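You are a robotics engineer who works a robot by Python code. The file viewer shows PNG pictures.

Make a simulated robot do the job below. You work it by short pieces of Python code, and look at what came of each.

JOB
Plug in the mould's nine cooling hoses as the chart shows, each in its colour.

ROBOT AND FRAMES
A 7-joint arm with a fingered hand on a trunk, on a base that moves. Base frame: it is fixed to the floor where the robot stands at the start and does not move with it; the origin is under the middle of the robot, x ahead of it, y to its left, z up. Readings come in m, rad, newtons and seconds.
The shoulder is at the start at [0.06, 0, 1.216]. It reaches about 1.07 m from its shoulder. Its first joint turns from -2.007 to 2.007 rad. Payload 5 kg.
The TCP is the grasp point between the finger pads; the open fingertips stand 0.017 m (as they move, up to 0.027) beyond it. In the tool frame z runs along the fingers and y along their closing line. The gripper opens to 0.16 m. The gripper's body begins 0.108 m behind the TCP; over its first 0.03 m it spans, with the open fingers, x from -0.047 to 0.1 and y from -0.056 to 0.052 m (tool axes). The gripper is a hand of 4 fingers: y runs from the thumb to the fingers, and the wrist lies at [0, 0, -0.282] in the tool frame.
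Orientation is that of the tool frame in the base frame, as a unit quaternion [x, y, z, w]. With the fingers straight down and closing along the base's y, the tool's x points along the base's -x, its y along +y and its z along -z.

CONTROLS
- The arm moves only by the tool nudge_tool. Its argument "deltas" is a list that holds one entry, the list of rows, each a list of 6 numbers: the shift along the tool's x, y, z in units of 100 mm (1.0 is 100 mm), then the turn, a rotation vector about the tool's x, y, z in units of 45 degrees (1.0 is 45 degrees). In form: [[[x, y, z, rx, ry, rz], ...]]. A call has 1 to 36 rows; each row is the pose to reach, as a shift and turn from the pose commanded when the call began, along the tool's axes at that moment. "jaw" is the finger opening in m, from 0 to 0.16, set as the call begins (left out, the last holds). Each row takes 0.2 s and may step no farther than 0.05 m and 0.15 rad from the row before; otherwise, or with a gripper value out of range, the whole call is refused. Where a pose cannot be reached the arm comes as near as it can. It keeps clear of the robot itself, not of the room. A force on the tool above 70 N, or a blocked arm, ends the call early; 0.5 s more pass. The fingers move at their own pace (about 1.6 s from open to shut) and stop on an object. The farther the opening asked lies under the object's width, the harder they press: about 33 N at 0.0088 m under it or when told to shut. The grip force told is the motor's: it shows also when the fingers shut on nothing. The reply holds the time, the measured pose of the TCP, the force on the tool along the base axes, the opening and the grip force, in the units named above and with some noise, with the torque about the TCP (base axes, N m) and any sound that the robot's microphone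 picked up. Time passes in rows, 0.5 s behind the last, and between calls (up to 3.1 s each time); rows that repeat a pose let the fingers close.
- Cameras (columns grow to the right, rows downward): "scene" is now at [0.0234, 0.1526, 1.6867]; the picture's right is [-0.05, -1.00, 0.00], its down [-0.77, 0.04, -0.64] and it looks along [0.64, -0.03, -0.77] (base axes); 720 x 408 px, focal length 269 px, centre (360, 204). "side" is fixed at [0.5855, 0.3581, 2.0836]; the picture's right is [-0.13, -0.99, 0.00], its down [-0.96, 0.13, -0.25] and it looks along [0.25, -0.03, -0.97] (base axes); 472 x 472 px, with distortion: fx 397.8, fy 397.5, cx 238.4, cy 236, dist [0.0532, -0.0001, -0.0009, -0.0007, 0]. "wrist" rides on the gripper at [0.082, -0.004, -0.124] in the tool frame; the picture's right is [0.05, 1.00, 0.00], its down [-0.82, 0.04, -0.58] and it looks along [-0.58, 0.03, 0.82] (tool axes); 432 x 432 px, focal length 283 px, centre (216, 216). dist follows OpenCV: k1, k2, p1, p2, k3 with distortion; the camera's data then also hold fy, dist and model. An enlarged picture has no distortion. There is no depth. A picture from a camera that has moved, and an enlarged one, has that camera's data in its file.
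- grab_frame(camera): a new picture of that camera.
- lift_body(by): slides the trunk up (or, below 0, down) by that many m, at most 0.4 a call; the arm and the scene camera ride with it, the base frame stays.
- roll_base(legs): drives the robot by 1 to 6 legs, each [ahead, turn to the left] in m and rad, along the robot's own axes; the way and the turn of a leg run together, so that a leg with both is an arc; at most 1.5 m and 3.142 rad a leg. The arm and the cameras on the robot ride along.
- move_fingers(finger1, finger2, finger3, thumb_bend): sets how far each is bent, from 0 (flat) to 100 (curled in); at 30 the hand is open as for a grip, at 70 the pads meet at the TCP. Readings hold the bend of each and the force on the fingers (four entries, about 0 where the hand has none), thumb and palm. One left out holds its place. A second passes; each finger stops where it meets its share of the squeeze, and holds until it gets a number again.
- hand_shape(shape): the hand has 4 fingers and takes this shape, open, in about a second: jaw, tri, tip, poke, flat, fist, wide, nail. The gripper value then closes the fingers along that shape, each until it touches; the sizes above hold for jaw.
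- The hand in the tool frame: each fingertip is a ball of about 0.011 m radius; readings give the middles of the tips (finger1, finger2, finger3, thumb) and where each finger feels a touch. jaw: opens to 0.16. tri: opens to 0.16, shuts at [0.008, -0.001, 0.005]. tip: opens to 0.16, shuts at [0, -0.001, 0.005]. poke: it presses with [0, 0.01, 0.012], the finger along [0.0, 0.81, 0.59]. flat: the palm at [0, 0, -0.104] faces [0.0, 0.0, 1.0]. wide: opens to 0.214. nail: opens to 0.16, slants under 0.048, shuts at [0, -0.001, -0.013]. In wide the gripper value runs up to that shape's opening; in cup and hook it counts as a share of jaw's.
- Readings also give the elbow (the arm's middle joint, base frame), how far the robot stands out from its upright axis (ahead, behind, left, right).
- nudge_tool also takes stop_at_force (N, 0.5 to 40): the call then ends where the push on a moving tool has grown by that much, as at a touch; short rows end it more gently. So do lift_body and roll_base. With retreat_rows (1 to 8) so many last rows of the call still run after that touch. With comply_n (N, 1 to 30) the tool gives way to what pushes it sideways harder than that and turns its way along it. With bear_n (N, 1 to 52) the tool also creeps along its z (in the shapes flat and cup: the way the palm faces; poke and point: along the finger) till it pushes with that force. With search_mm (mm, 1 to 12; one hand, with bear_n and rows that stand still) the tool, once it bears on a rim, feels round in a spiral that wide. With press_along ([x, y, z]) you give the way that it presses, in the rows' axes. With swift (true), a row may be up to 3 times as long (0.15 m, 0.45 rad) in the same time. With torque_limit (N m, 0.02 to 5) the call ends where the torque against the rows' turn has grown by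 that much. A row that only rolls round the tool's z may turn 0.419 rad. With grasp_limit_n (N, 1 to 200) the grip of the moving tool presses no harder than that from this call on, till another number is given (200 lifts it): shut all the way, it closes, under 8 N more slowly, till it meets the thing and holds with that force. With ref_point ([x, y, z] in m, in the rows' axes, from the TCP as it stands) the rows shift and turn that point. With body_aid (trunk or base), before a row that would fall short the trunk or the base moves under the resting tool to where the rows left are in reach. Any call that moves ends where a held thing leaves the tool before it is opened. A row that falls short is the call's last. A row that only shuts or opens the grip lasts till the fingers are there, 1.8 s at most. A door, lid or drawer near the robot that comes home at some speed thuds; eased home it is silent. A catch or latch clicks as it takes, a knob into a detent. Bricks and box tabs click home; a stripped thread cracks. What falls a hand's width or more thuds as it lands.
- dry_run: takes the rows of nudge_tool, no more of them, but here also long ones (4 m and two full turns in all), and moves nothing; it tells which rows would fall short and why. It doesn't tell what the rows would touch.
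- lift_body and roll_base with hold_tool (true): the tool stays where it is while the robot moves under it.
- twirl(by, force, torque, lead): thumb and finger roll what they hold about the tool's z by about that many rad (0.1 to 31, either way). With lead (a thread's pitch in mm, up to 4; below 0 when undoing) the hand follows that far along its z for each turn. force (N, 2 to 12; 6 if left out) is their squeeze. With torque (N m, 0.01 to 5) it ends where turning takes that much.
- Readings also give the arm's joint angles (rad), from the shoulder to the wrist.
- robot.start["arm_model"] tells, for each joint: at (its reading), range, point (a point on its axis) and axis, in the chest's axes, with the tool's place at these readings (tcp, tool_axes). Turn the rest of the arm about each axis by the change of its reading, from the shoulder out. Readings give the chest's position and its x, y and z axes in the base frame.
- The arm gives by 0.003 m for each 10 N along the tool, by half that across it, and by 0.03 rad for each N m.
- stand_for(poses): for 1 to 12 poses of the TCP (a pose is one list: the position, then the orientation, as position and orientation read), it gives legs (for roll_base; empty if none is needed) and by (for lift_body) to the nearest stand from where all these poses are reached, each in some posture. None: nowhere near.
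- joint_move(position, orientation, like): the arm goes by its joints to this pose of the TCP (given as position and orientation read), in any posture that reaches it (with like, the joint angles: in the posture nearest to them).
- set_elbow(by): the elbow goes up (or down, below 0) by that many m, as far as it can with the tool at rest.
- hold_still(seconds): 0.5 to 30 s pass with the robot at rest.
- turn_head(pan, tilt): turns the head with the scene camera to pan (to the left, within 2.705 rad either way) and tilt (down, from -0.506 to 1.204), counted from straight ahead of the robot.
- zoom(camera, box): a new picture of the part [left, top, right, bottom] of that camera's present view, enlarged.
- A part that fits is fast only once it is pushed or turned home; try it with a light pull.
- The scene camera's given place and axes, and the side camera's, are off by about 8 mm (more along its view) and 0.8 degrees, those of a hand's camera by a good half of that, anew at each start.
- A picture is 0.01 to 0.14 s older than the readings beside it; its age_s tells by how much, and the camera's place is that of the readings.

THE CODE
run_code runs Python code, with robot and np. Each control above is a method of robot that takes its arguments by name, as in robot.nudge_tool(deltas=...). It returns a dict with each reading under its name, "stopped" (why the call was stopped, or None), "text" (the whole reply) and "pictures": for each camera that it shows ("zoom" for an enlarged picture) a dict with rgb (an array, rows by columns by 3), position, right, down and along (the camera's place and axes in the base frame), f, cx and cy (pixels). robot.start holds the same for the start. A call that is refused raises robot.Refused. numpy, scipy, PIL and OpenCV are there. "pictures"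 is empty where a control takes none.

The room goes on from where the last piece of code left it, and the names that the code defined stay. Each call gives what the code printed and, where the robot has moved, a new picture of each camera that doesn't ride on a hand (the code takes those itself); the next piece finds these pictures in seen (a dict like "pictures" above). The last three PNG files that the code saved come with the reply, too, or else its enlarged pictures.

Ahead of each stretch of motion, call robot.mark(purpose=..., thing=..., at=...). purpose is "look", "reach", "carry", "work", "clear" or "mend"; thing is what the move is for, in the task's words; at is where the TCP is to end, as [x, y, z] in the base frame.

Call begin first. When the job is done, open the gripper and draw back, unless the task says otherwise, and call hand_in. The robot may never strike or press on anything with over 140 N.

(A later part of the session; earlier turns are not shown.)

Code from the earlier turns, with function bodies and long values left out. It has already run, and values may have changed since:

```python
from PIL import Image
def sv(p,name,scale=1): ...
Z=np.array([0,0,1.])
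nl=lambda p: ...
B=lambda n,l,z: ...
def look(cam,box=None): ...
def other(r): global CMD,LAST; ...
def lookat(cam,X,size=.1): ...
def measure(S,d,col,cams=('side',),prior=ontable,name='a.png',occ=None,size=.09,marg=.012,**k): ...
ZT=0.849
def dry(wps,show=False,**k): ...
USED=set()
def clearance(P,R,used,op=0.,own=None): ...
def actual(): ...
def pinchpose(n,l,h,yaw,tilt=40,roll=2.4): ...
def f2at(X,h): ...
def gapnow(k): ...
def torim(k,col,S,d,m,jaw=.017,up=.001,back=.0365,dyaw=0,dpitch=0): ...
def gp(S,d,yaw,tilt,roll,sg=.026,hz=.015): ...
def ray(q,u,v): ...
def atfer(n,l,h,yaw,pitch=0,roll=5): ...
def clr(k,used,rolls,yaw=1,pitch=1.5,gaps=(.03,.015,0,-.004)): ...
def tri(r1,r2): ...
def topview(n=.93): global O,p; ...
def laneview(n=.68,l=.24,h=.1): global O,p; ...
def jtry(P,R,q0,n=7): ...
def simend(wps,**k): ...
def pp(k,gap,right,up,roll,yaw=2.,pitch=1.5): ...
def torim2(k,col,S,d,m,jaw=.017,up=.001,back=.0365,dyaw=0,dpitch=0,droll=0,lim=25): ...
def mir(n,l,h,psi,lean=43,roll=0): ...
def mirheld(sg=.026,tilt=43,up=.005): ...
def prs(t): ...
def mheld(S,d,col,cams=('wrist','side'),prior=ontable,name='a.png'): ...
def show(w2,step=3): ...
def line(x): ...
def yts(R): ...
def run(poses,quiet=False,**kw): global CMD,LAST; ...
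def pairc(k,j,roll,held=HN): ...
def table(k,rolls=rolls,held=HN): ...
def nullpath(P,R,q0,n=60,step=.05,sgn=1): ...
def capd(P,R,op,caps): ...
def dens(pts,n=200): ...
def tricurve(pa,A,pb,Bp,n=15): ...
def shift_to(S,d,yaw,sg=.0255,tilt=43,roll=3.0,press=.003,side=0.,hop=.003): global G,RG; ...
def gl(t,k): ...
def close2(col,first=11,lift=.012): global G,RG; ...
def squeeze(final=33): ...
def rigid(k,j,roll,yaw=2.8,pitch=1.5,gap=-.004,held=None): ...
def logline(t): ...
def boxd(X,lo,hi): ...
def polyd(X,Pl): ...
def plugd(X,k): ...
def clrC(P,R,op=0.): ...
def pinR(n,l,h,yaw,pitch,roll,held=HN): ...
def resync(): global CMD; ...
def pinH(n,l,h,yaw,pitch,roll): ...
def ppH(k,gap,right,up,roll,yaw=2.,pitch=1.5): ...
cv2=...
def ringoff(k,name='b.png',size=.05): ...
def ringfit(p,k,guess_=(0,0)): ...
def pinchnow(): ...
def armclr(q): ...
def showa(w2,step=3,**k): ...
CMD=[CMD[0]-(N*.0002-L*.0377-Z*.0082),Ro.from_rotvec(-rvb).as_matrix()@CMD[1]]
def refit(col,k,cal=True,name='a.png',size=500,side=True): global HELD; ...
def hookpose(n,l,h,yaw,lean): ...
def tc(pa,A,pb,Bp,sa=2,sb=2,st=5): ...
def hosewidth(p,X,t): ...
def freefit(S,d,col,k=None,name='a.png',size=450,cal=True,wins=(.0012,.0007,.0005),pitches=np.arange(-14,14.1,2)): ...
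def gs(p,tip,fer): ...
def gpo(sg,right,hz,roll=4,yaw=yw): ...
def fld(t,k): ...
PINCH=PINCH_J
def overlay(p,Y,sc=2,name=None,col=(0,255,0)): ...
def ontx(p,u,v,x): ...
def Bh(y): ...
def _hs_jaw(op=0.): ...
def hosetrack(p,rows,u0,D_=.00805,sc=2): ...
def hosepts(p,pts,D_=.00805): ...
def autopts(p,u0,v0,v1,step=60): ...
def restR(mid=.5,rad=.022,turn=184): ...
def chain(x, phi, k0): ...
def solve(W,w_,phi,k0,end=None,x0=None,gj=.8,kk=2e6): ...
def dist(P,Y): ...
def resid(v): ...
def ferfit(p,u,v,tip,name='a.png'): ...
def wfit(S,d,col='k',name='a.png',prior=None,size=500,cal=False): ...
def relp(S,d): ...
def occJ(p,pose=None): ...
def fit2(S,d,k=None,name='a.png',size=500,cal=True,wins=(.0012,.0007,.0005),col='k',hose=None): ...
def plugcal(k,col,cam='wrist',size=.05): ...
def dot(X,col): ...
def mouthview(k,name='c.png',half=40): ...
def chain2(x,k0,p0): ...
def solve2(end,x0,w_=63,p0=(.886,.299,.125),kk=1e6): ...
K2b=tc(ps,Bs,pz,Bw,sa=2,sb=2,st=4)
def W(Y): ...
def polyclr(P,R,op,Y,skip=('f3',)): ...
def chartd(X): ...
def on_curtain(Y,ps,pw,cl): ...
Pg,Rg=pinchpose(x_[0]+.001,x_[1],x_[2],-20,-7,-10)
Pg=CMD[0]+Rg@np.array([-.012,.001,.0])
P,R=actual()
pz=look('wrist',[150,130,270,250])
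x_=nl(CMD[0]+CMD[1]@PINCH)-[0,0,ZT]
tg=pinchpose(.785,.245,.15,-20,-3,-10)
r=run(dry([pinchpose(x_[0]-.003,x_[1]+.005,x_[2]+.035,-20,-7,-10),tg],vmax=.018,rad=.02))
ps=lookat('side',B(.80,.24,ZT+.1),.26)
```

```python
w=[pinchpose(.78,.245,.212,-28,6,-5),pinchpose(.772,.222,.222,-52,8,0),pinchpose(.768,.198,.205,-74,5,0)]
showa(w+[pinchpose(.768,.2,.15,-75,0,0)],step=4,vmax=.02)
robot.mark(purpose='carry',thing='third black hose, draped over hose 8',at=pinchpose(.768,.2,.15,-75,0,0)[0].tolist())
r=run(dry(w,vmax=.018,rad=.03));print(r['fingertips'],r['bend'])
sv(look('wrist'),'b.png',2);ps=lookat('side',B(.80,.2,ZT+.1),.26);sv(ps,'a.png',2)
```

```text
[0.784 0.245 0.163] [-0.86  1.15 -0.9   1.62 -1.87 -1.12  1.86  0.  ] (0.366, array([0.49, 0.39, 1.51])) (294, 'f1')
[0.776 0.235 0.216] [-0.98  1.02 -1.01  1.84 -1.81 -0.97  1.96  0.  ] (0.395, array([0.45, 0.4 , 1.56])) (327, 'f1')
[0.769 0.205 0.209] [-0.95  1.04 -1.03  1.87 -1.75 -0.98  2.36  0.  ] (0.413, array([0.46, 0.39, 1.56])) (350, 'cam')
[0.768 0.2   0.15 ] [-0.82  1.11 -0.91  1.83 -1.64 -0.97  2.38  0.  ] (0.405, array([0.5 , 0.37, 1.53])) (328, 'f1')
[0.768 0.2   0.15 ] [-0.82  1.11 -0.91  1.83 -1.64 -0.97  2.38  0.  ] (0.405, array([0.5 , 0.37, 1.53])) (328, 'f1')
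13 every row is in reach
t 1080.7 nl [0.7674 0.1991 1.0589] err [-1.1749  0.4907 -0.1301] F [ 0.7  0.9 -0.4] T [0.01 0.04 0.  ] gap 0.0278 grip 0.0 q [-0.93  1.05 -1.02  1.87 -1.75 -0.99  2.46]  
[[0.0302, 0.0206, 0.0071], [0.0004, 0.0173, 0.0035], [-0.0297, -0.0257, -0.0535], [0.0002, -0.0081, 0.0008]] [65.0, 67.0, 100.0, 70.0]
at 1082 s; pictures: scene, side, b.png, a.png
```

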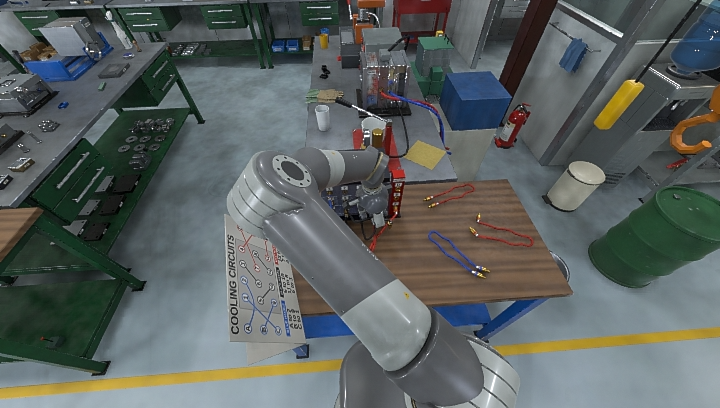

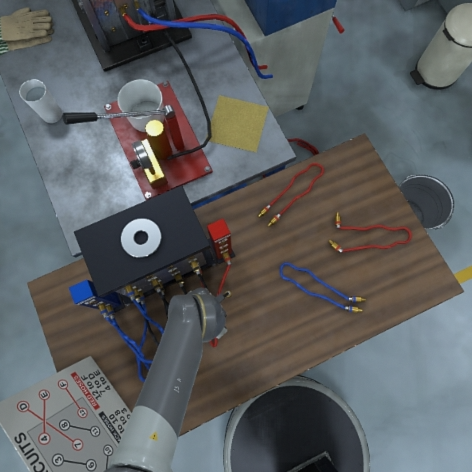

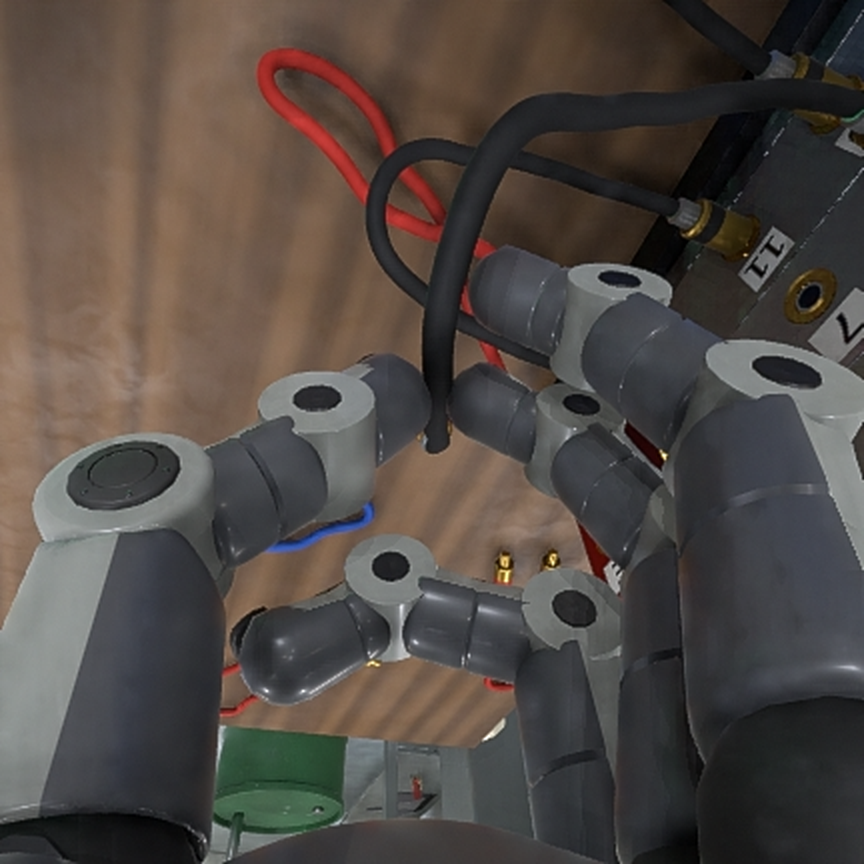

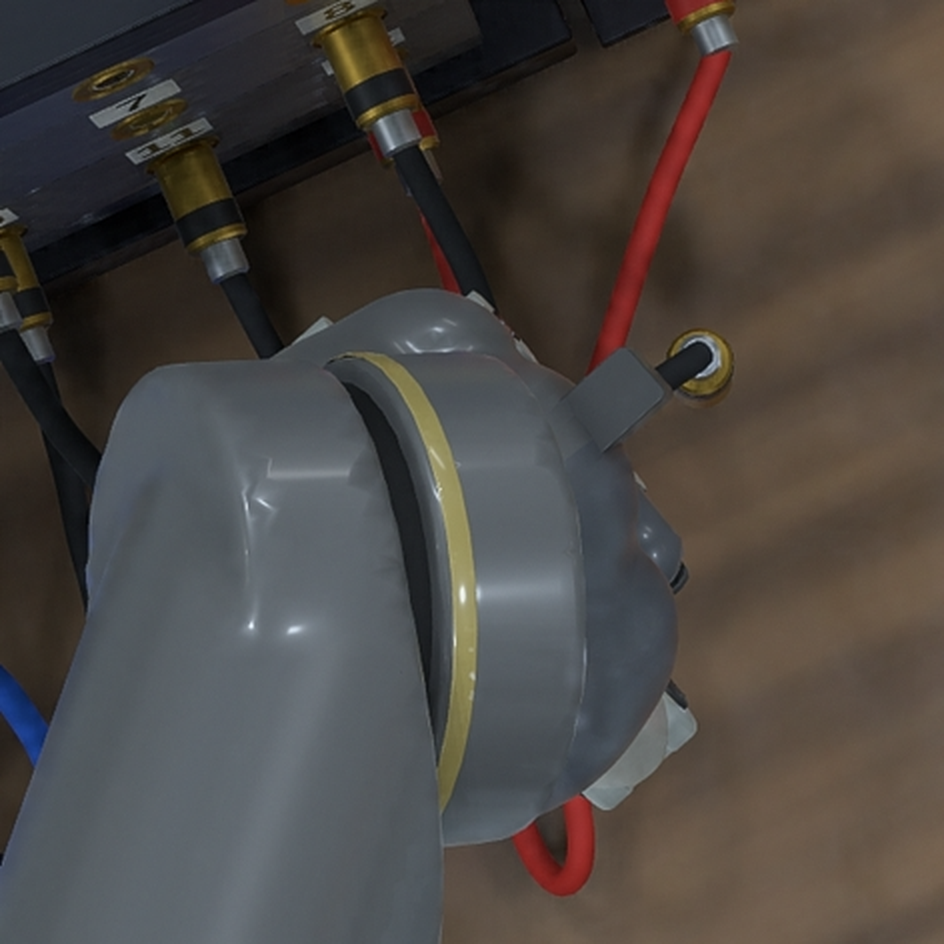

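```python
pw=look('wrist');ps=lookat('side',B(.80,.2,ZT+.1),.26)
o1,d1=ray(ps,705/2,352/2);o2,d2=ray(pw,436/2,447/2)
A_=np.c_[d1,-d2];t_=np.linalg.lstsq(A_,o2-o1,rcond=None)[0];print(nl(o1+d1*t_[0])-[0,0,ZT],nl(o2+d2*t_[1])-[0,0,ZT])
overlay(pw,K2b[::2],name='b.png');sv(look('wrist',[170,150,270,250]),'a.png',2)
```

```text
[0.7977 0.129  0.1391] [0.8015 0.1301 0.1395]
at 1083 s; pictures: b.png, a.png
```

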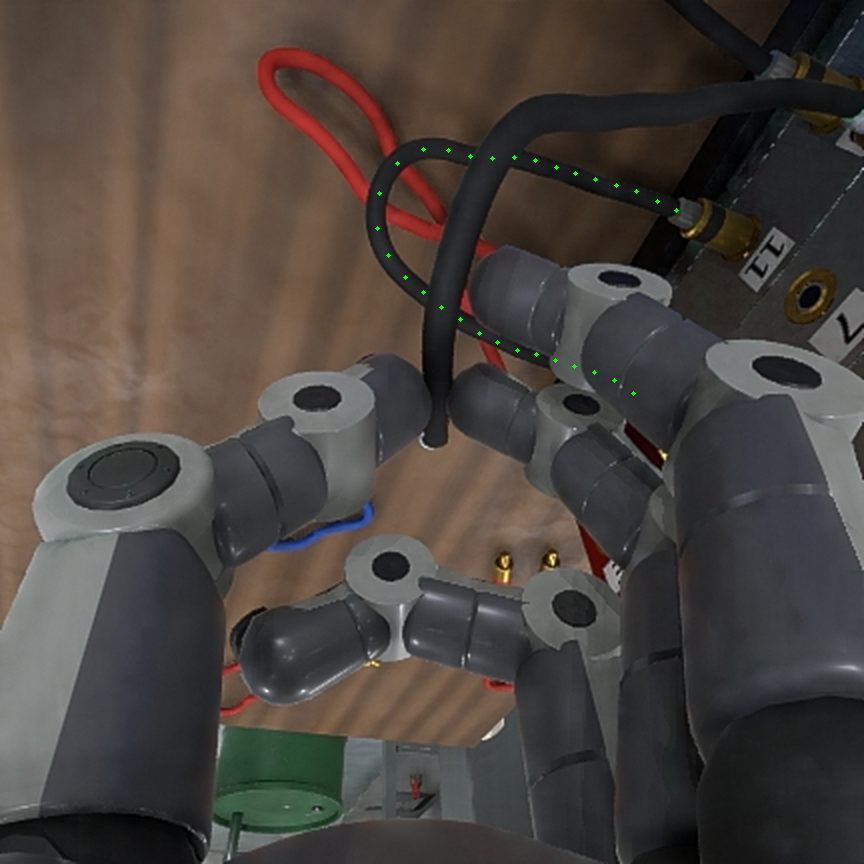

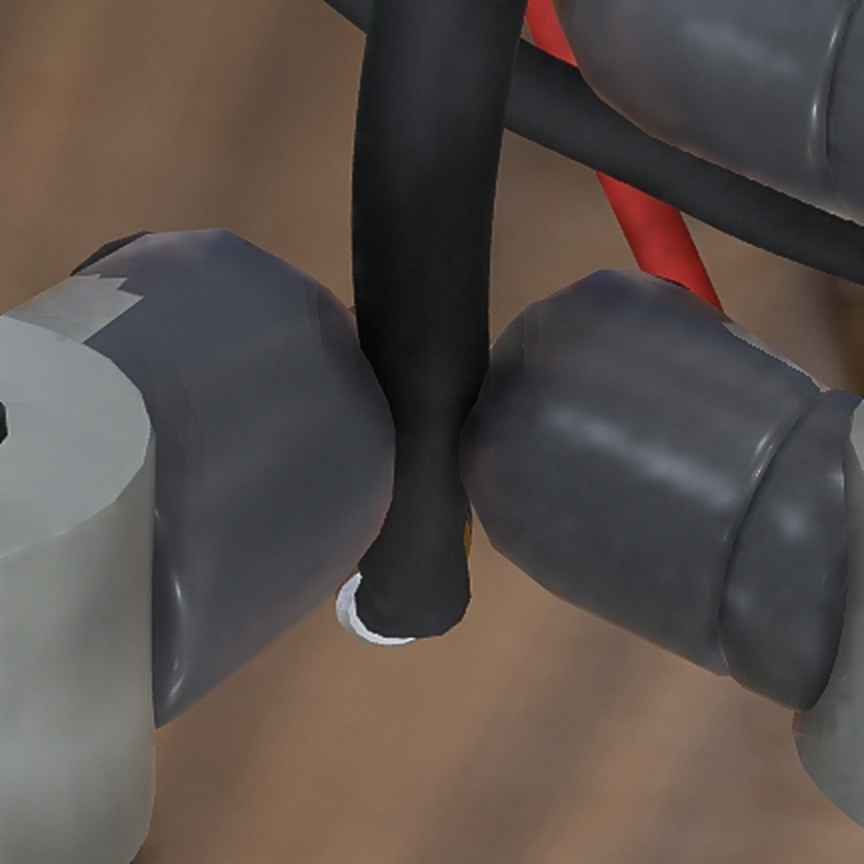

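```python
r=run(dry([pinchpose(.770,.194,.138,-76,0,0)],vmax=.014));print(r['fingertips'],r['bend'])
pw=look('wrist');overlay(pw,K2b[::2],name='b.png');ps=lookat('side',B(.80,.2,ZT+.1),.26);sv(ps,'a.png',2);sv(lookat('scene',B(.80,.17,ZT+.1),.25),'c.png',1)
```

```text
t 1084.4 nl [0.7691 0.1946 0.9914] err [-1.6237  0.3966 -0.6493] F [-0.1 -1.1 -1.2] T [ 0.02 -0.02  0.03] gap 0.0277 grip 0.0 q [-0.79  1.12 -0.88  1.83 -1.62 -0.95  2.35]  
[[0.0302, 0.0206, 0.0071], [0.0004, 0.0173, 0.0035], [-0.0297, -0.0257, -0.0535], [0.0002, -0.0081, 0.0008]] [65.0, 67.0, 100.0, 70.0]
at 1085 s; pictures: scene, side, b.png, a.png, c.png
```

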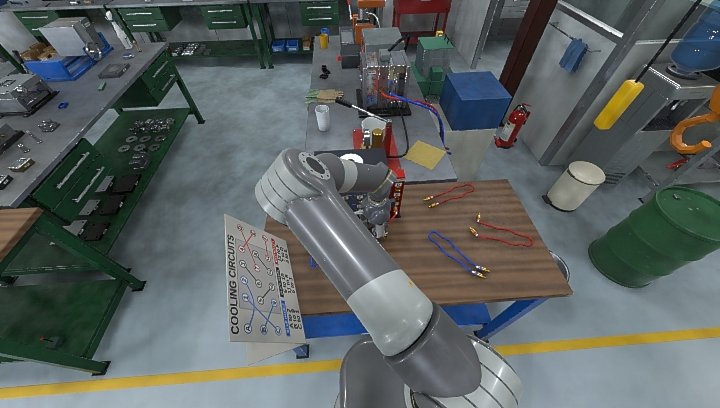

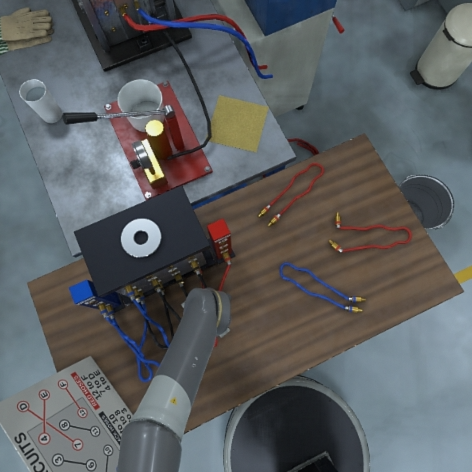

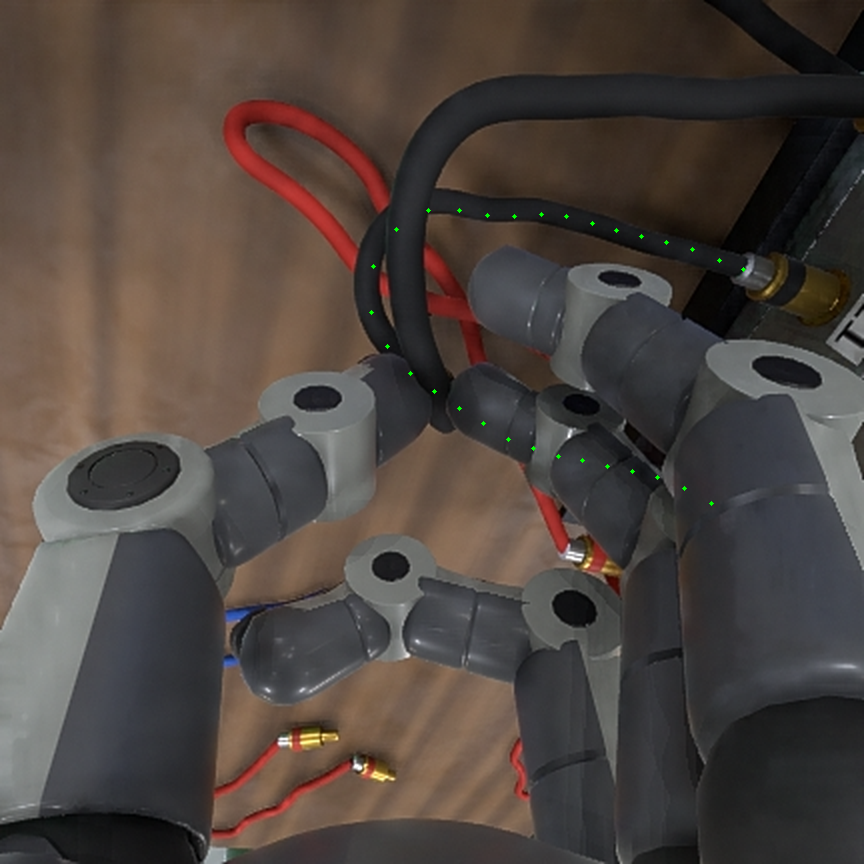

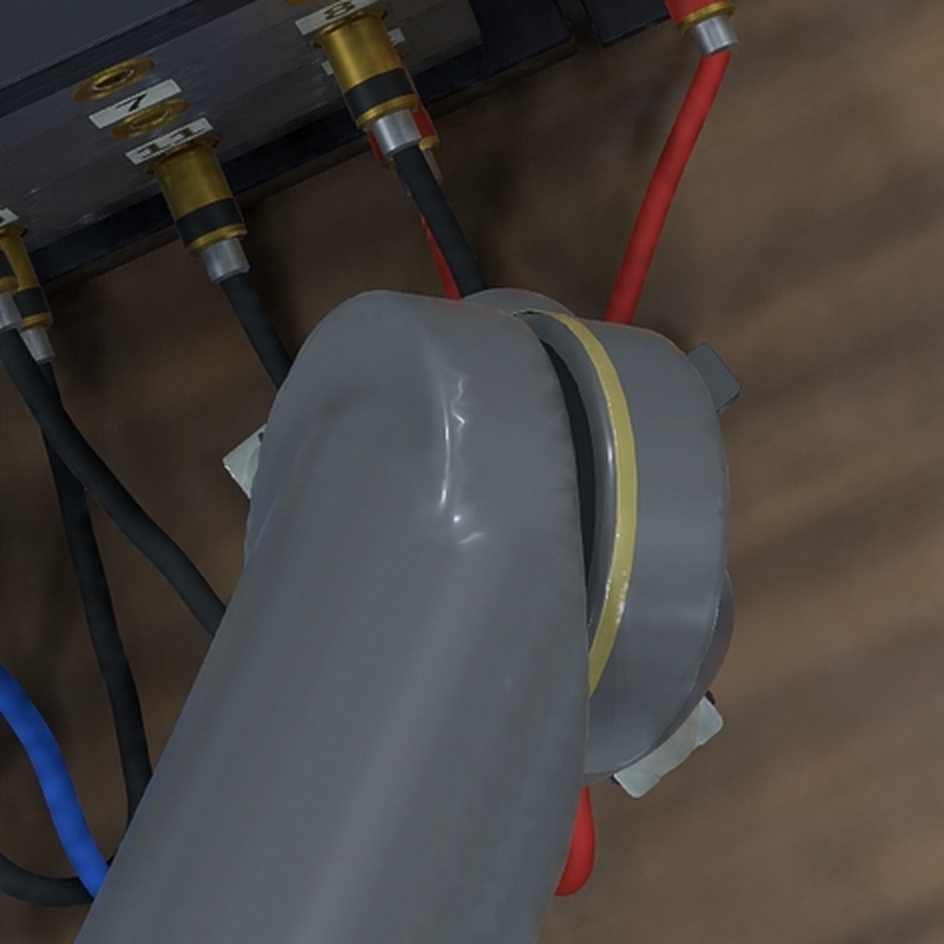

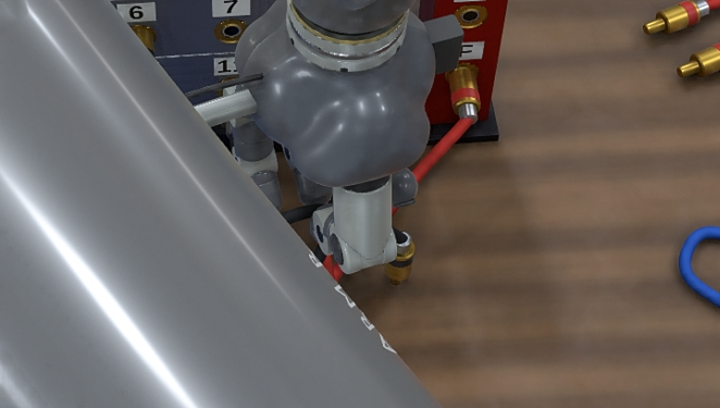

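```python
robot.mark(purpose='clear',thing='third black hose',at=pinchpose(.765,.17,.2,-85,-10,0)[0].tolist())
r=other(robot.move_fingers(finger2=63,thumb_bend=63));print(r['fingertips'],r['bend'])
pw=look('wrist');overlay(pw,K2b[::2],name='b.png');sv(lookat('scene',B(.80,.17,ZT+.1),.25),'c.png',1)
```

```text
[[0.0302, 0.0206, 0.0071], [-0.0002, 0.0241, 0.0058], [-0.0297, -0.0257, -0.0535], [0.0001, -0.0275, 0.0044]] [65.0, 63.0, 100.0, 63.0]
at 1087 s; pictures: scene, side, b.png, c.png
```

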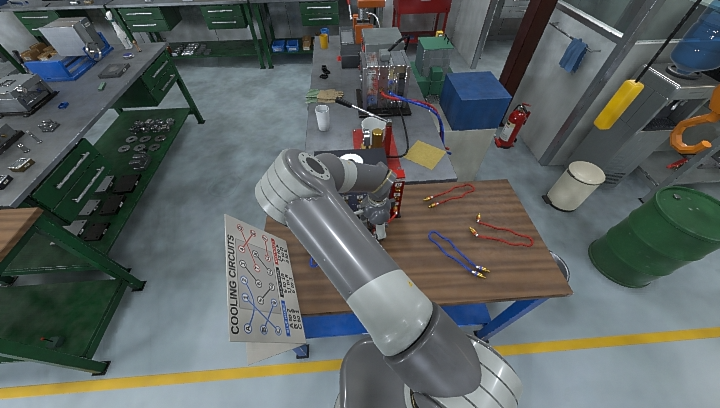

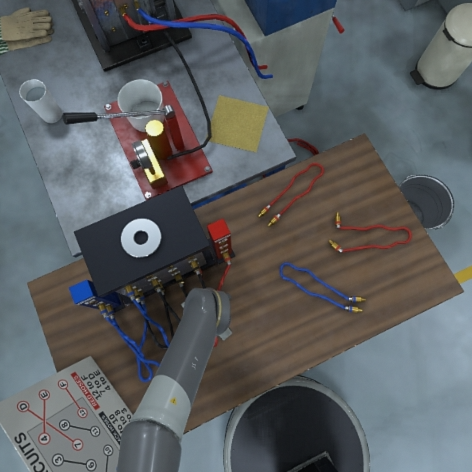

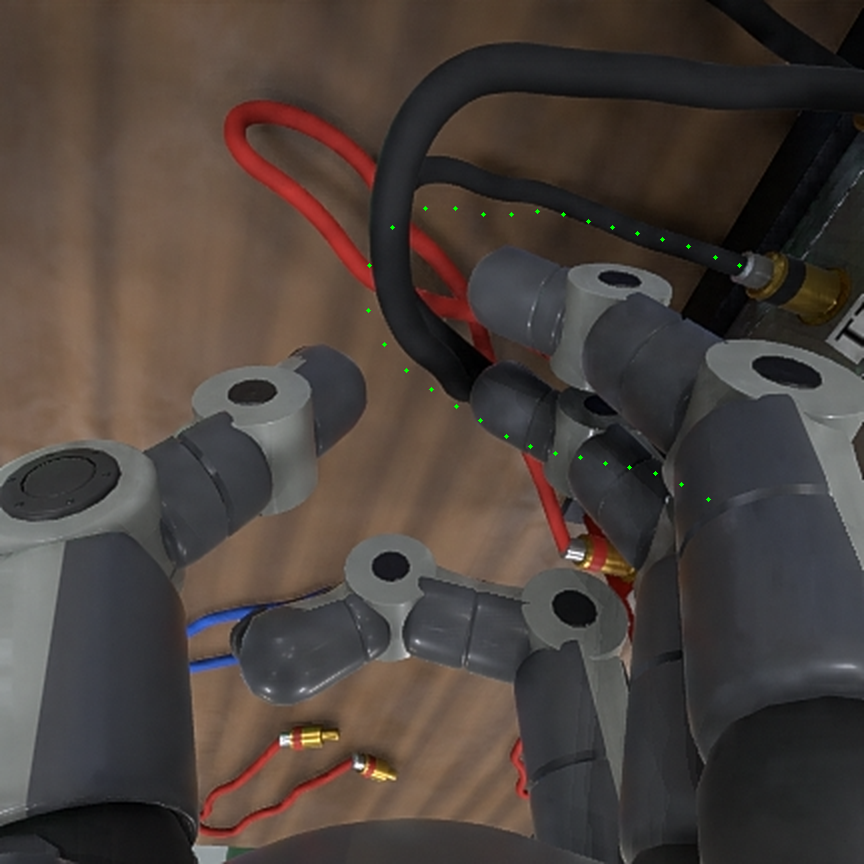

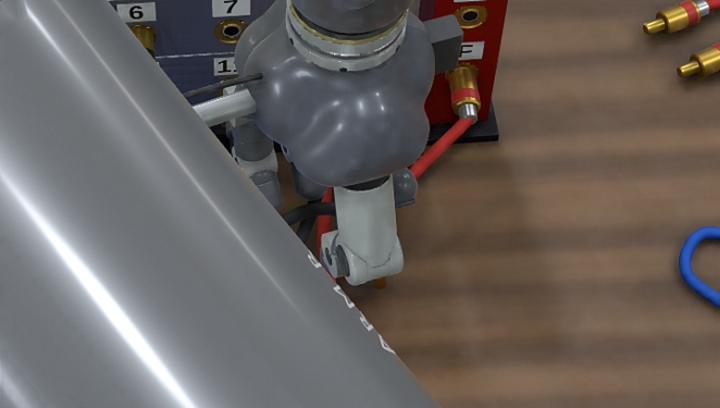

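```python
w=[pinchpose(.770,.19,.19,-78,-3,0),pinchpose(.775,.12,.185,-92,-22,0),pinchpose(.78,.085,.125,-100,-35,0)]
showa(w+[pinchpose(.80,.14,.06,-100,-38,0)],step=2)
```

```text
[0.77  0.193 0.15 ] [-0.79  1.1  -0.9   1.82 -1.64 -0.98  2.39  0.  ] (0.414, array([0.5 , 0.36, 1.53])) (336, 'f1')
[0.771 0.177 0.189] [-0.71  1.01 -0.9   1.84 -1.64 -1.08  2.42  0.  ] (0.45, array([0.51, 0.33, 1.56])) (370, 'f1')
[0.774 0.134 0.185] [-0.45  1.   -0.8   1.81 -1.52 -1.22  2.4   0.  ] (0.475, array([0.55, 0.26, 1.56])) (412, 'f1')
[0.778 0.098 0.146] [-0.18  1.09 -0.66  1.73 -1.36 -1.34  2.35  0.  ] (0.488, array([0.58, 0.17, 1.53])) (436, 'f1')
[0.791 0.116 0.089] [-0.09  1.22 -0.55  1.63 -1.26 -1.35  2.33  0.  ] (0.487, array([0.6 , 0.14, 1.48])) (408, 'f1')
[0.8  0.14 0.06] [-0.09  1.28 -0.5   1.58 -1.22 -1.33  2.32  0.  ] (0.483, array([0.61, 0.15, 1.45])) (382, 'f1')
[0.8  0.14 0.06] [-0.09  1.28 -0.5   1.58 -1.22 -1.33  2.32  0.  ] (0.483, array([0.61, 0.15, 1.45])) (382, 'f1')
11 every row is in reach
at 1087 s; pictures: scene, side
```

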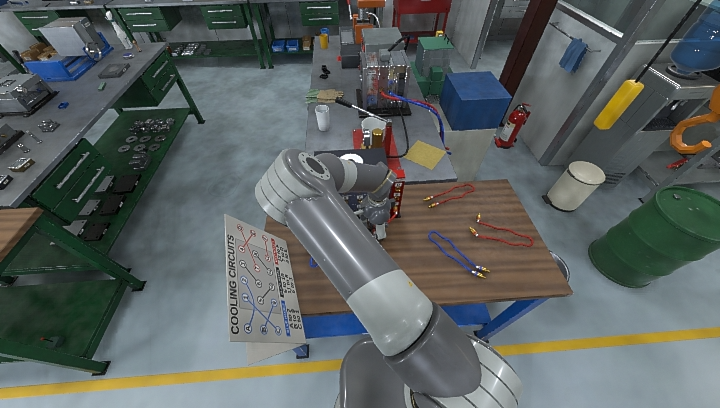

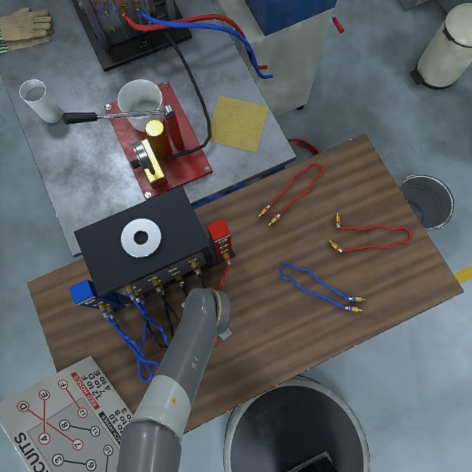

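```python
r=run(dry(w[:1],vmax=.025),quiet=True)
robot.mark(purpose='reach',thing='free plug of the third black hose',at=pinchpose(.79,.15,.06,-100,-38,0)[0].tolist())
r=run(dry(w[1:],rad=.04))
pw=look('wrist');sv(pw,'b.png',2);ps=lookat('side',B(.80,.18,ZT+.08),.22);sv(ps,'a.png',2);sv(lookat('scene',B(.80,.17,ZT+.1),.25),'c.png',1)
```

```text
t 1090.1 nl [0.7792 0.0826 0.9777] err [-1.0468  0.5462 -0.4361] F [ 0.8 -0.2  0.2] T [ 0.02 -0.05 -0.04] gap 0.0412 grip 0.0 q [-0.07  1.14 -0.59  1.69 -1.31 -1.38  2.34]
at 1090 s; pictures: scene, side, b.png, a.png, c.png
```

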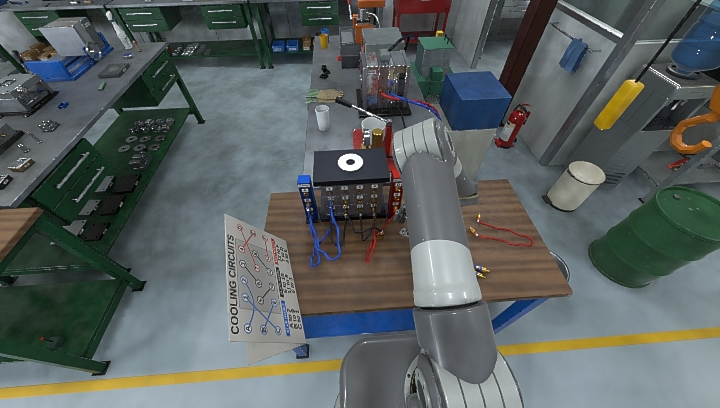

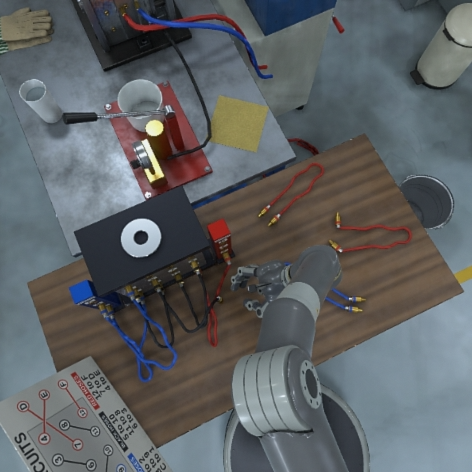

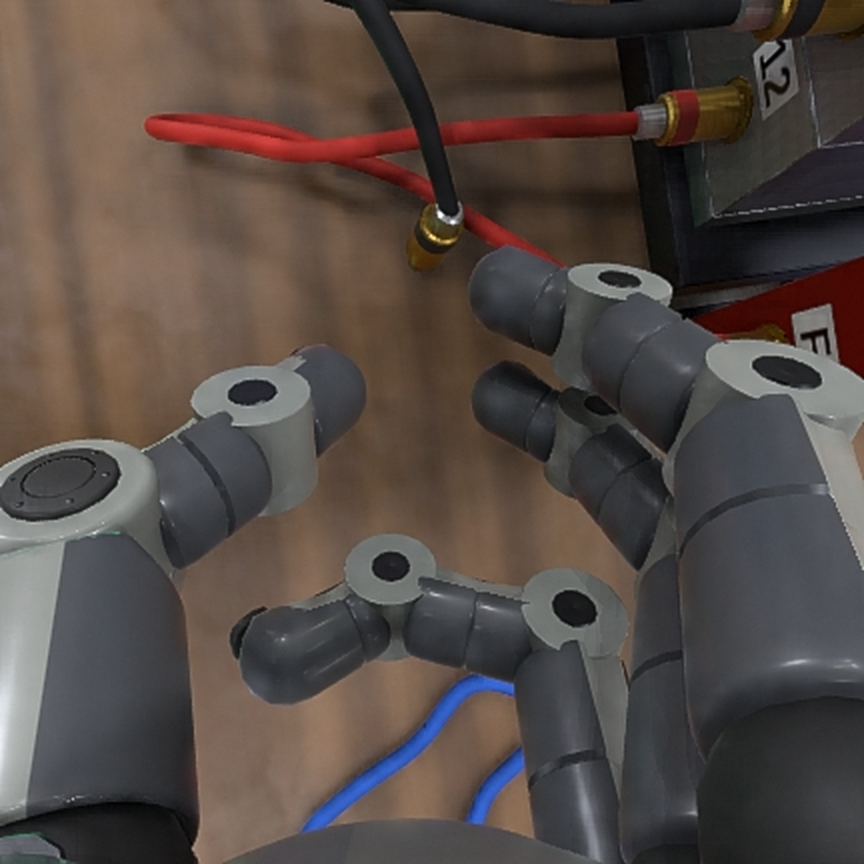

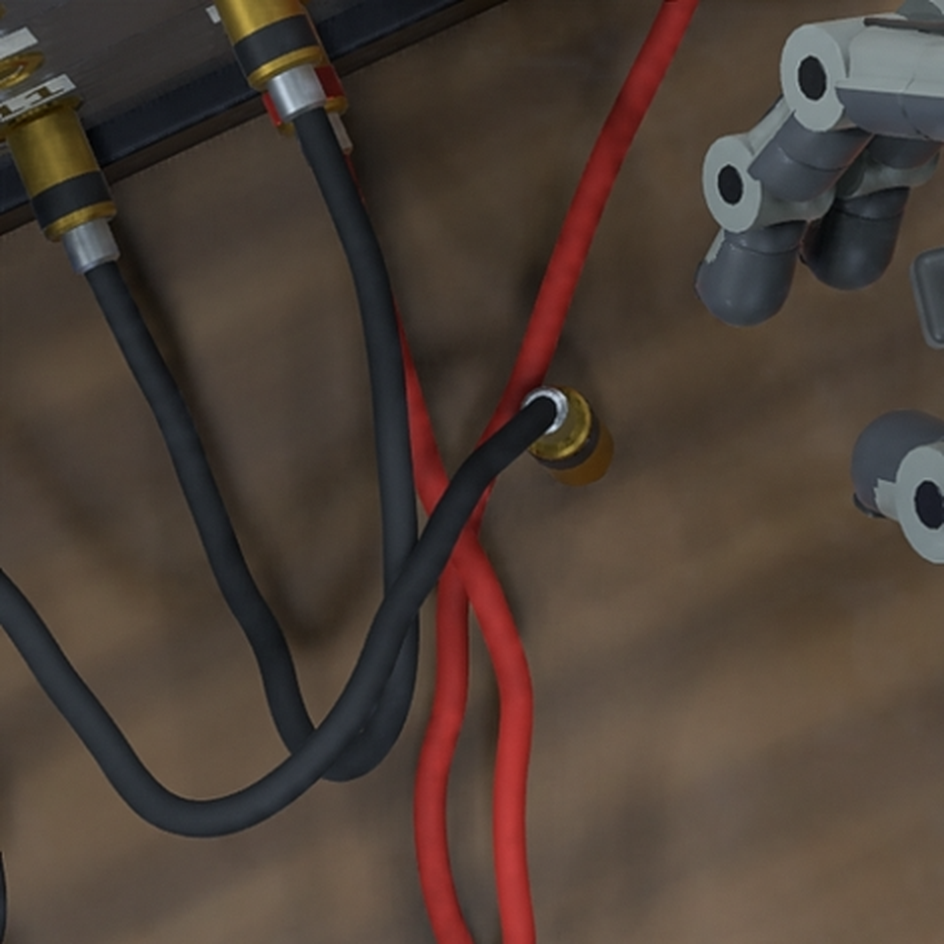

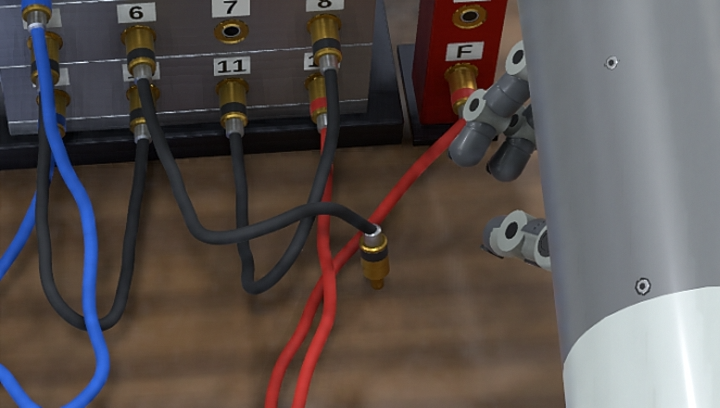

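```python
pc=lookat('scene',B(.80,.17,ZT+.1),.25)
Fe,e=tri(ray(ps,545/2,410/2),ray(pc,373,235));print(nl(Fe)-[0,0,ZT],e)
Fe2,e=tri(ray(pw,448/2,213/2),ray(pc,373,235));print(nl(Fe2)-[0,0,ZT],e)
Fe3,e=tri(ray(pw,448/2,213/2),ray(ps,545/2,410/2));print(nl(Fe3)-[0,0,ZT],e)
Tp,e=tri(ray(pw,418/2,268/2),ray(pc,378,288));print(nl(Tp)-[0,0,ZT],e)
Image.fromarray(np.hstack([cv2.resize(lookat(c,Fe-Z*.02,.08)['rgb'][:,:][:400,:] if c!='scene' else lookat(c,Fe-Z*.02,.08)['rgb'][:,156:564],(500,500)) for c in ('wrist','side','scene')])).save('a.png')
```

```text
[0.8089 0.1584 0.0509] 0.0008011129893321781
[0.8086 0.1585 0.0519] 0.0010703410505822058
[0.8089 0.1588 0.0522] 0.00011314185218544998
[0.7988 0.1531 0.0018] 0.0007919557182099789
at 1090 s; pictures: a.png
```

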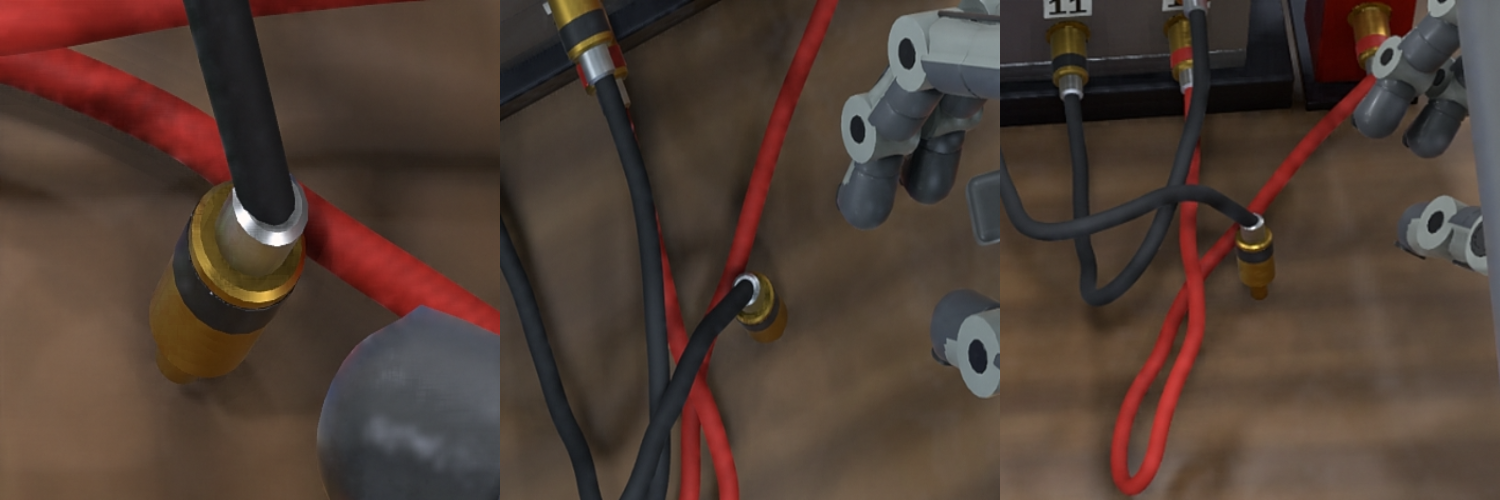

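```python
Fe=(Fe+Fe2+Fe3)/3;d=Tp-Fe;d/=np.linalg.norm(d);S=Fe+d*.037
S,d,im=measure(S,d,'k',cams=('wrist','side','scene'),prior=lambda S,d:np.array([((S+d*.014)[2]-ZT-.001)/.002]),occ=lambda p:occJ(p) if p['cam']=='wrist' else ())
Fe=S-d*.037;print(nl(Fe)-[0,0,ZT])
Yk=tc(pw,[(448,208),(440,180),(428,135),(412,90),(395,50),(372,5)],ps,[(545,410),(510,442),(475,478),(445,530),(415,580),(385,640),(350,710)],st=3)
Yr=tc(pw,[(350,160),(400,177),(440,198),(500,236),(560,268)],ps,[(455,600),(465,540),(495,450),(530,370),(560,290),(600,170),(650,60),(680,0)],st=4)
```

```text
plug [0.8007 0.1552 0.8688] (-156.4, -75.8) 205
[0.809  0.1588 0.0557]
[[0.8083 0.1591 0.0572 0.054 ]
 [0.8069 0.1615 0.0619 0.0477]
 [0.8057 0.1639 0.0661 0.0258]
 [0.8046 0.166  0.0705 0.0444]
 [0.8035 0.1679 0.0752 0.0024]
 [0.8025 0.1698 0.0795 0.0142]
 [0.8015 0.1716 0.0835 0.0272]
 [0.8005 0.1737 0.0867 0.0535]
 [0.7994 0.1754 0.0902 0.0105]
 [0.7983 0.1772 0.0934 0.0244]
 [0.7972 0.1788 0.0966 0.0211]
 [0.796  0.1804 0.0996 0.0491]
 [0.7948 0.1817 0.1029 0.0427]
 [0.7936 0.183  0.106  0.0822]
 [0.7924 0.184  0.1093 0.0125]
 [0.7912 0.1853 0.112  0.065 ]
 [0.7901 0.1863 0.115  0.0255]
 [0.7889 0.1875 0.1174 0.0305]
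 [0.7877 0.1887 0.1197 0.052 ]
 [0.7865 0.1899 0.1218 0.0228]]
[[0.777  0.1972 0.027  5.7763]
 [0.781  0.1978 0.0189 0.1391]
 [0.7873 0.1935 0.0214 0.1576]
 [0.7932 0.1888 0.0242 0.1157]
 [0.7987 0.1837 0.0274 0.0464]
 [0.8039 0.1782 0.0309 0.0186]
 [0.8087 0.1725 0.0348 0.0488]
 [0.8133 0.1667 0.039  0.0156]
 [0.8177 0.1612 0.0422 0.1341]
 [0.8221 0.1559 0.0452 0.0581]
 [0.8266 0.1507 0.0478 0.2392]
 [0.8312 0.146  0.0495 0.2219]
 [0.8357 0.1417 0.0508 0.204 ]
 [0.8402 0.1372 0.0531 0.0889]
 [0.8446 0.1327 0.0562 0.0942]]
at 1090 s; pictures: a.png
```

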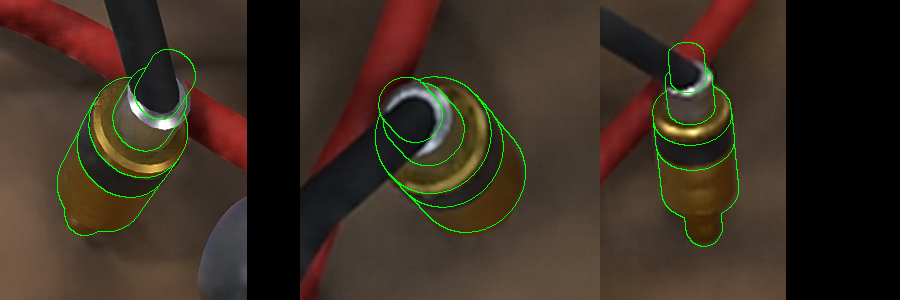

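```python
Yr2=np.vstack([Yr[4:],[(.866,.108,.062),(.886,.084,.065)]])
G=nl(S-d*.0345)-[0,0,ZT];print(G)
def hs_c(op=0.):
    nm,H=_hs_jaw(op);k=~((nm=='f3')&(H[:,2]>-.05));nm,H=nm[k],H[k]
    ex=np.array([(-.03,y_,z_,.013) for y_,z_ in zip(np.linspace(.04,-.026,8),[-.052,-.048,-.044,-.041,-.04,-.044,-.049,-.0535])])
    return np.r_[nm,['f3']*8],np.vstack([H,ex])
hand_spheres=hs_c
def pc_(P,R,op,Y):
    nm,H=hand_spheres(op);X=P+H[:,:3]@R.T;dd=polyd(X,W(Y))-.004-H[:,3];i=np.argsort(dd)[0];return int(round(dd[i]*1e3)),str(nm[i])
for yaw in (-60,-70,-80,-95):
  for lean,roll in [(-35,0),(-42,0),(-35,8),(-42,8)]:
    P,R=pinchpose(*G,yaw,lean,roll);dt=R.T@d
    print(yaw,lean,roll,'t %.0f yaw %.0f'%(np.degrees(np.arctan2(dt[2],-dt[0])),np.degrees(np.arcsin(dt[1]))),'red',pc_(P,R,.004,Yr2),'own',pc_(P,R,.004,Yk[5:]),'8',pc_(P,R,.009,K2b[30:]),[(round(a*1e3),b) for a,b in clearance(P,R,USED,.009)][:2])
```

```text
[0.8084 0.1586 0.0532]
-60 -35 0 t 56 yaw -17 red (-2, 'f2') own (5, 'th') 8 (-11, 'f1') [(11, 'f1-8'), (18, 'palm-mfR')]
-60 -42 0 t 49 yaw -17 red (-2, 'f2') own (5, 'th') 8 (-4, 'f1') [(8, 'f1-8'), (12, 'palm-mfR')]
-60 -35 8 t 56 yaw -25 red (0, 'f2') own (4, 'f1') 8 (-10, 'f1') [(19, 'f1-8'), (25, 'f2-12')]
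-60 -42 8 t 49 yaw -25 red (0, 'f2') own (2, 'f1') 8 (-4, 'f1') [(16, 'f1-8'), (23, 'palm-mfR')]
-70 -35 0 t 54 yaw -17 red (-3, 'f2') own (4, 'th') 8 (-4, 'f1') [(10, 'f1-8'), (22, 'f2-12')]
-70 -42 0 t 46 yaw -17 red (-3, 'f2') own (4, 'th') 8 (3, 'f1') [(12, 'f1-8'), (15, 'f3-F')]
-70 -35 8 t 53 yaw -25 red (-2, 'f2') own (5, 'f2') 8 (-4, 'f1') [(19, 'f1-8'), (27, 'f2-12')]
-70 -42 8 t 46 yaw -25 red (-2, 'f2') own (4, 'f1') 8 (2, 'f1') [(19, 'f3-F'), (20, 'f1-8')]
-80 -35 0 t 51 yaw -16 red (-5, 'f2') own (3, 'th') 8 (4, 'f1') [(14, 'f1-8'), (17, 'f3-F')]
-80 -42 0 t 44 yaw -16 red (-5, 'f2') own (3, 'th') 8 (10, 'f1') [(10, 'f3-F'), (19, 'f1-8')]
-80 -35 8 t 51 yaw -24 red (-3, 'f2') own (5, 'th') 8 (2, 'f1') [(22, 'f1-8'), (22, 'f3-F')]
-80 -42 8 t 43 yaw -24 red (-3, 'f2') own (5, 'th') 8 (7, 'f1') [(15, 'f3-F'), (25, 'f1-8')]
-95 -35 0 t 48 yaw -15 red (-7, 'f2') own (2, 'th') 8 (14, 'f1') [(19, 'f3-F'), (24, 'f1-8')]
-95 -42 0 t 40 yaw -15 red (-7, 'f2') own (2, 'th') 8 (19, 'f1') [(15, 'f3-F'), (28, 'f1-12')]
-95 -35 8 t 47 yaw -23 red (-5, 'f2') own (4, 'th') 8 (10, 'f1') [(26, 'f3-F'), (29, 'f1-8')]
-95 -42 8 t 40 yaw -22 red (-5, 'f2') own (4, 'th') 8 (15, 'f1') [(21, 'f3-F'), (33, 'f1-8')]
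at 1090 s; pictures: none, as the robot has not moved
```

```python
Pg,Rg=pinchpose(*G,-77,-45,2)
print([(round(a*1e3),b) for a,b in clearance(Pg,Rg,USED,.009)][:3])
app=Rg@np.array([-.3,0,-.95])
r=run(dry([(Pg+app*.04,Rg),(Pg+app*.014,Rg)],rad=.02)+[(Pg+app*.014,Rg)])
S,d=fit2(S,d,cal=False,hose=Rg.T@(W(Yk[15:16])[0]-W(Yk[:1])[0]))
sv(look('wrist',[130,100,290,260]),'b.png',2)
```

```text
[(9, 'f3-F'), (20, 'f1-8'), (27, 'f2-12')]
t 1092.2 nl [0.8124 0.1443 0.9095] err [ 0.7235  1.3909 -2.7186] F [ 0.9 -0.4  0.1] T [-0.07  0.05  0.  ] gap 0.0412 grip 0.1 q [ 0.02  1.41 -0.45  1.2  -1.4  -1.62  2.4 ]  
S [0.8006 0.1561 0.0207] dir (-161.8, -75.7) 
back 38.1 lat 1.3 up 10.5 | t 42.9 yaw -18.7
at 1092 s; pictures: scene, side, a.png, b.png
```

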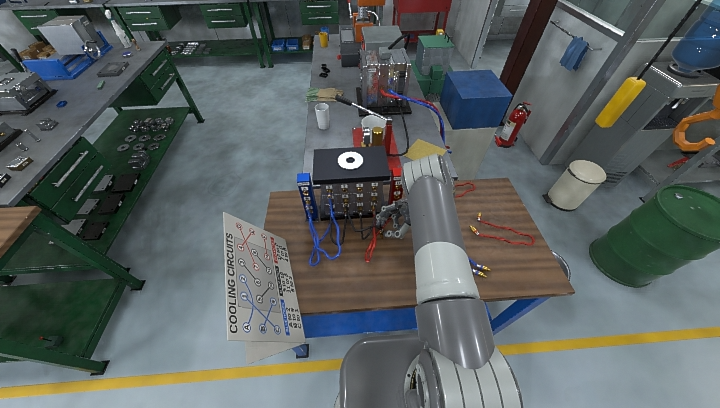

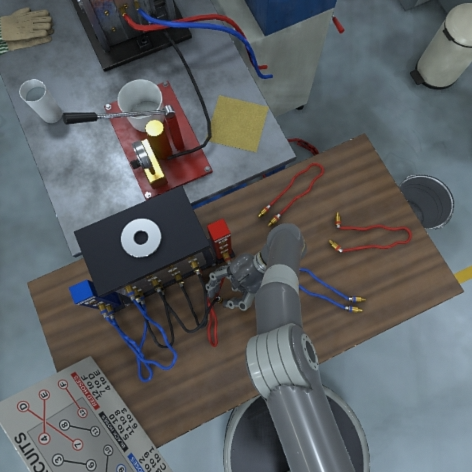

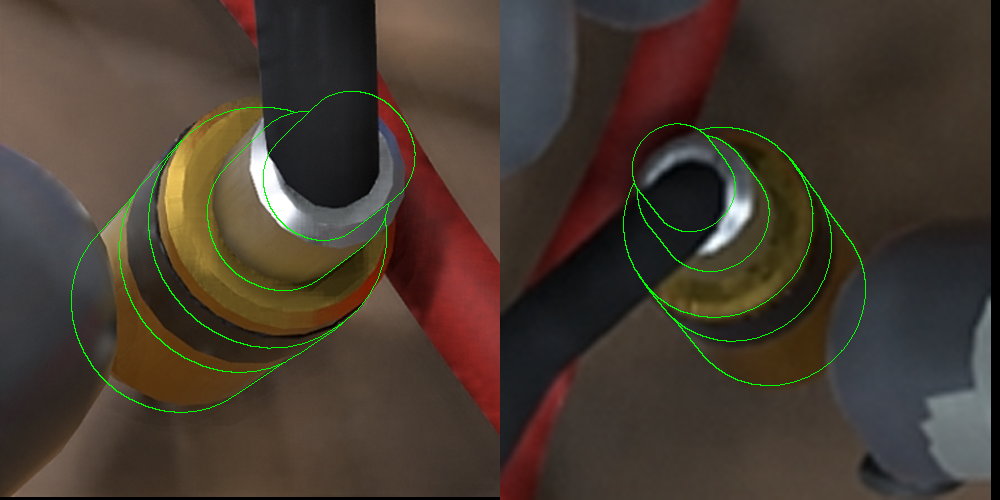

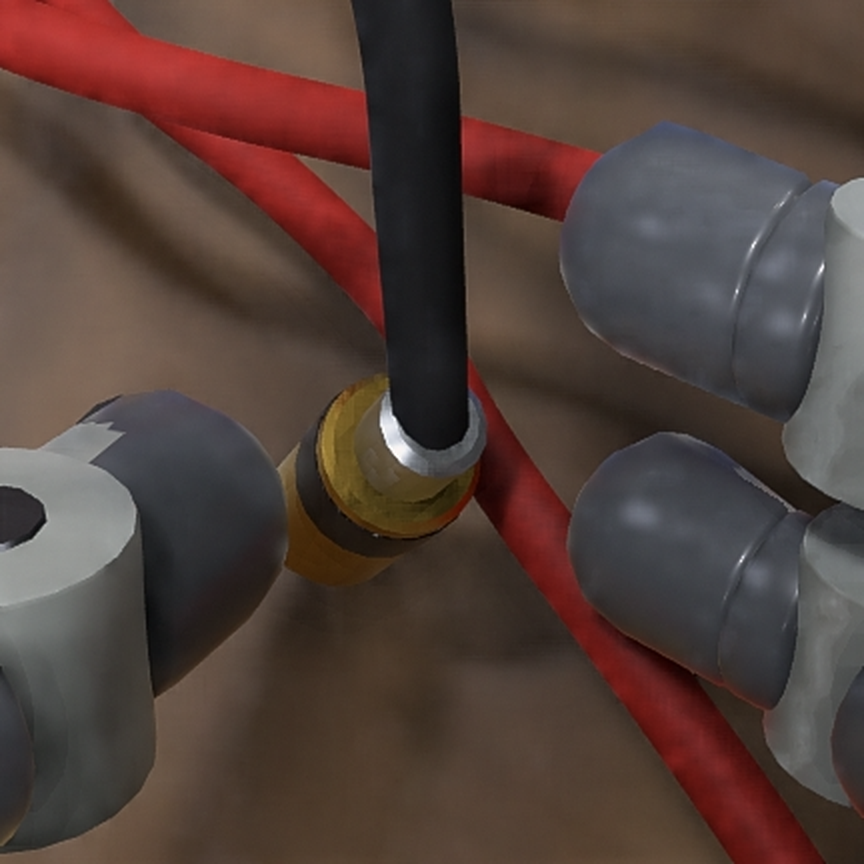

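```python
S,d,im=measure(S+d*.003,d,'k',cams=('wrist','side','scene'),prior=lambda S,d:np.array([((S+d*.014)[2]-ZT-.002)/.0007]),occ=lambda p:occJ(p),size=.06)
relp(S,d)
def tofer(S,d,back=.035,up=0.,lat=0.):
    m,Pa,Ra=pinchnow();y=Ra[:,1]-d*(Ra[:,1]@d);y/=np.linalg.norm(y);dv=S-d*back+y*lat+np.cross(d,y)*up-m;print('shift',(nl(dv)*1e3).round(1));return dv
dv=tofer(S,d)
```

```text
plug [0.8005 0.1558 0.8704] (-157.1, -75.9) 287
back 37.4 lat 2.0 up 11.0 | t 41.7 yaw -18.3
shift [-4.4 10.2 -2.4]
at 1092 s; pictures: a.png
```

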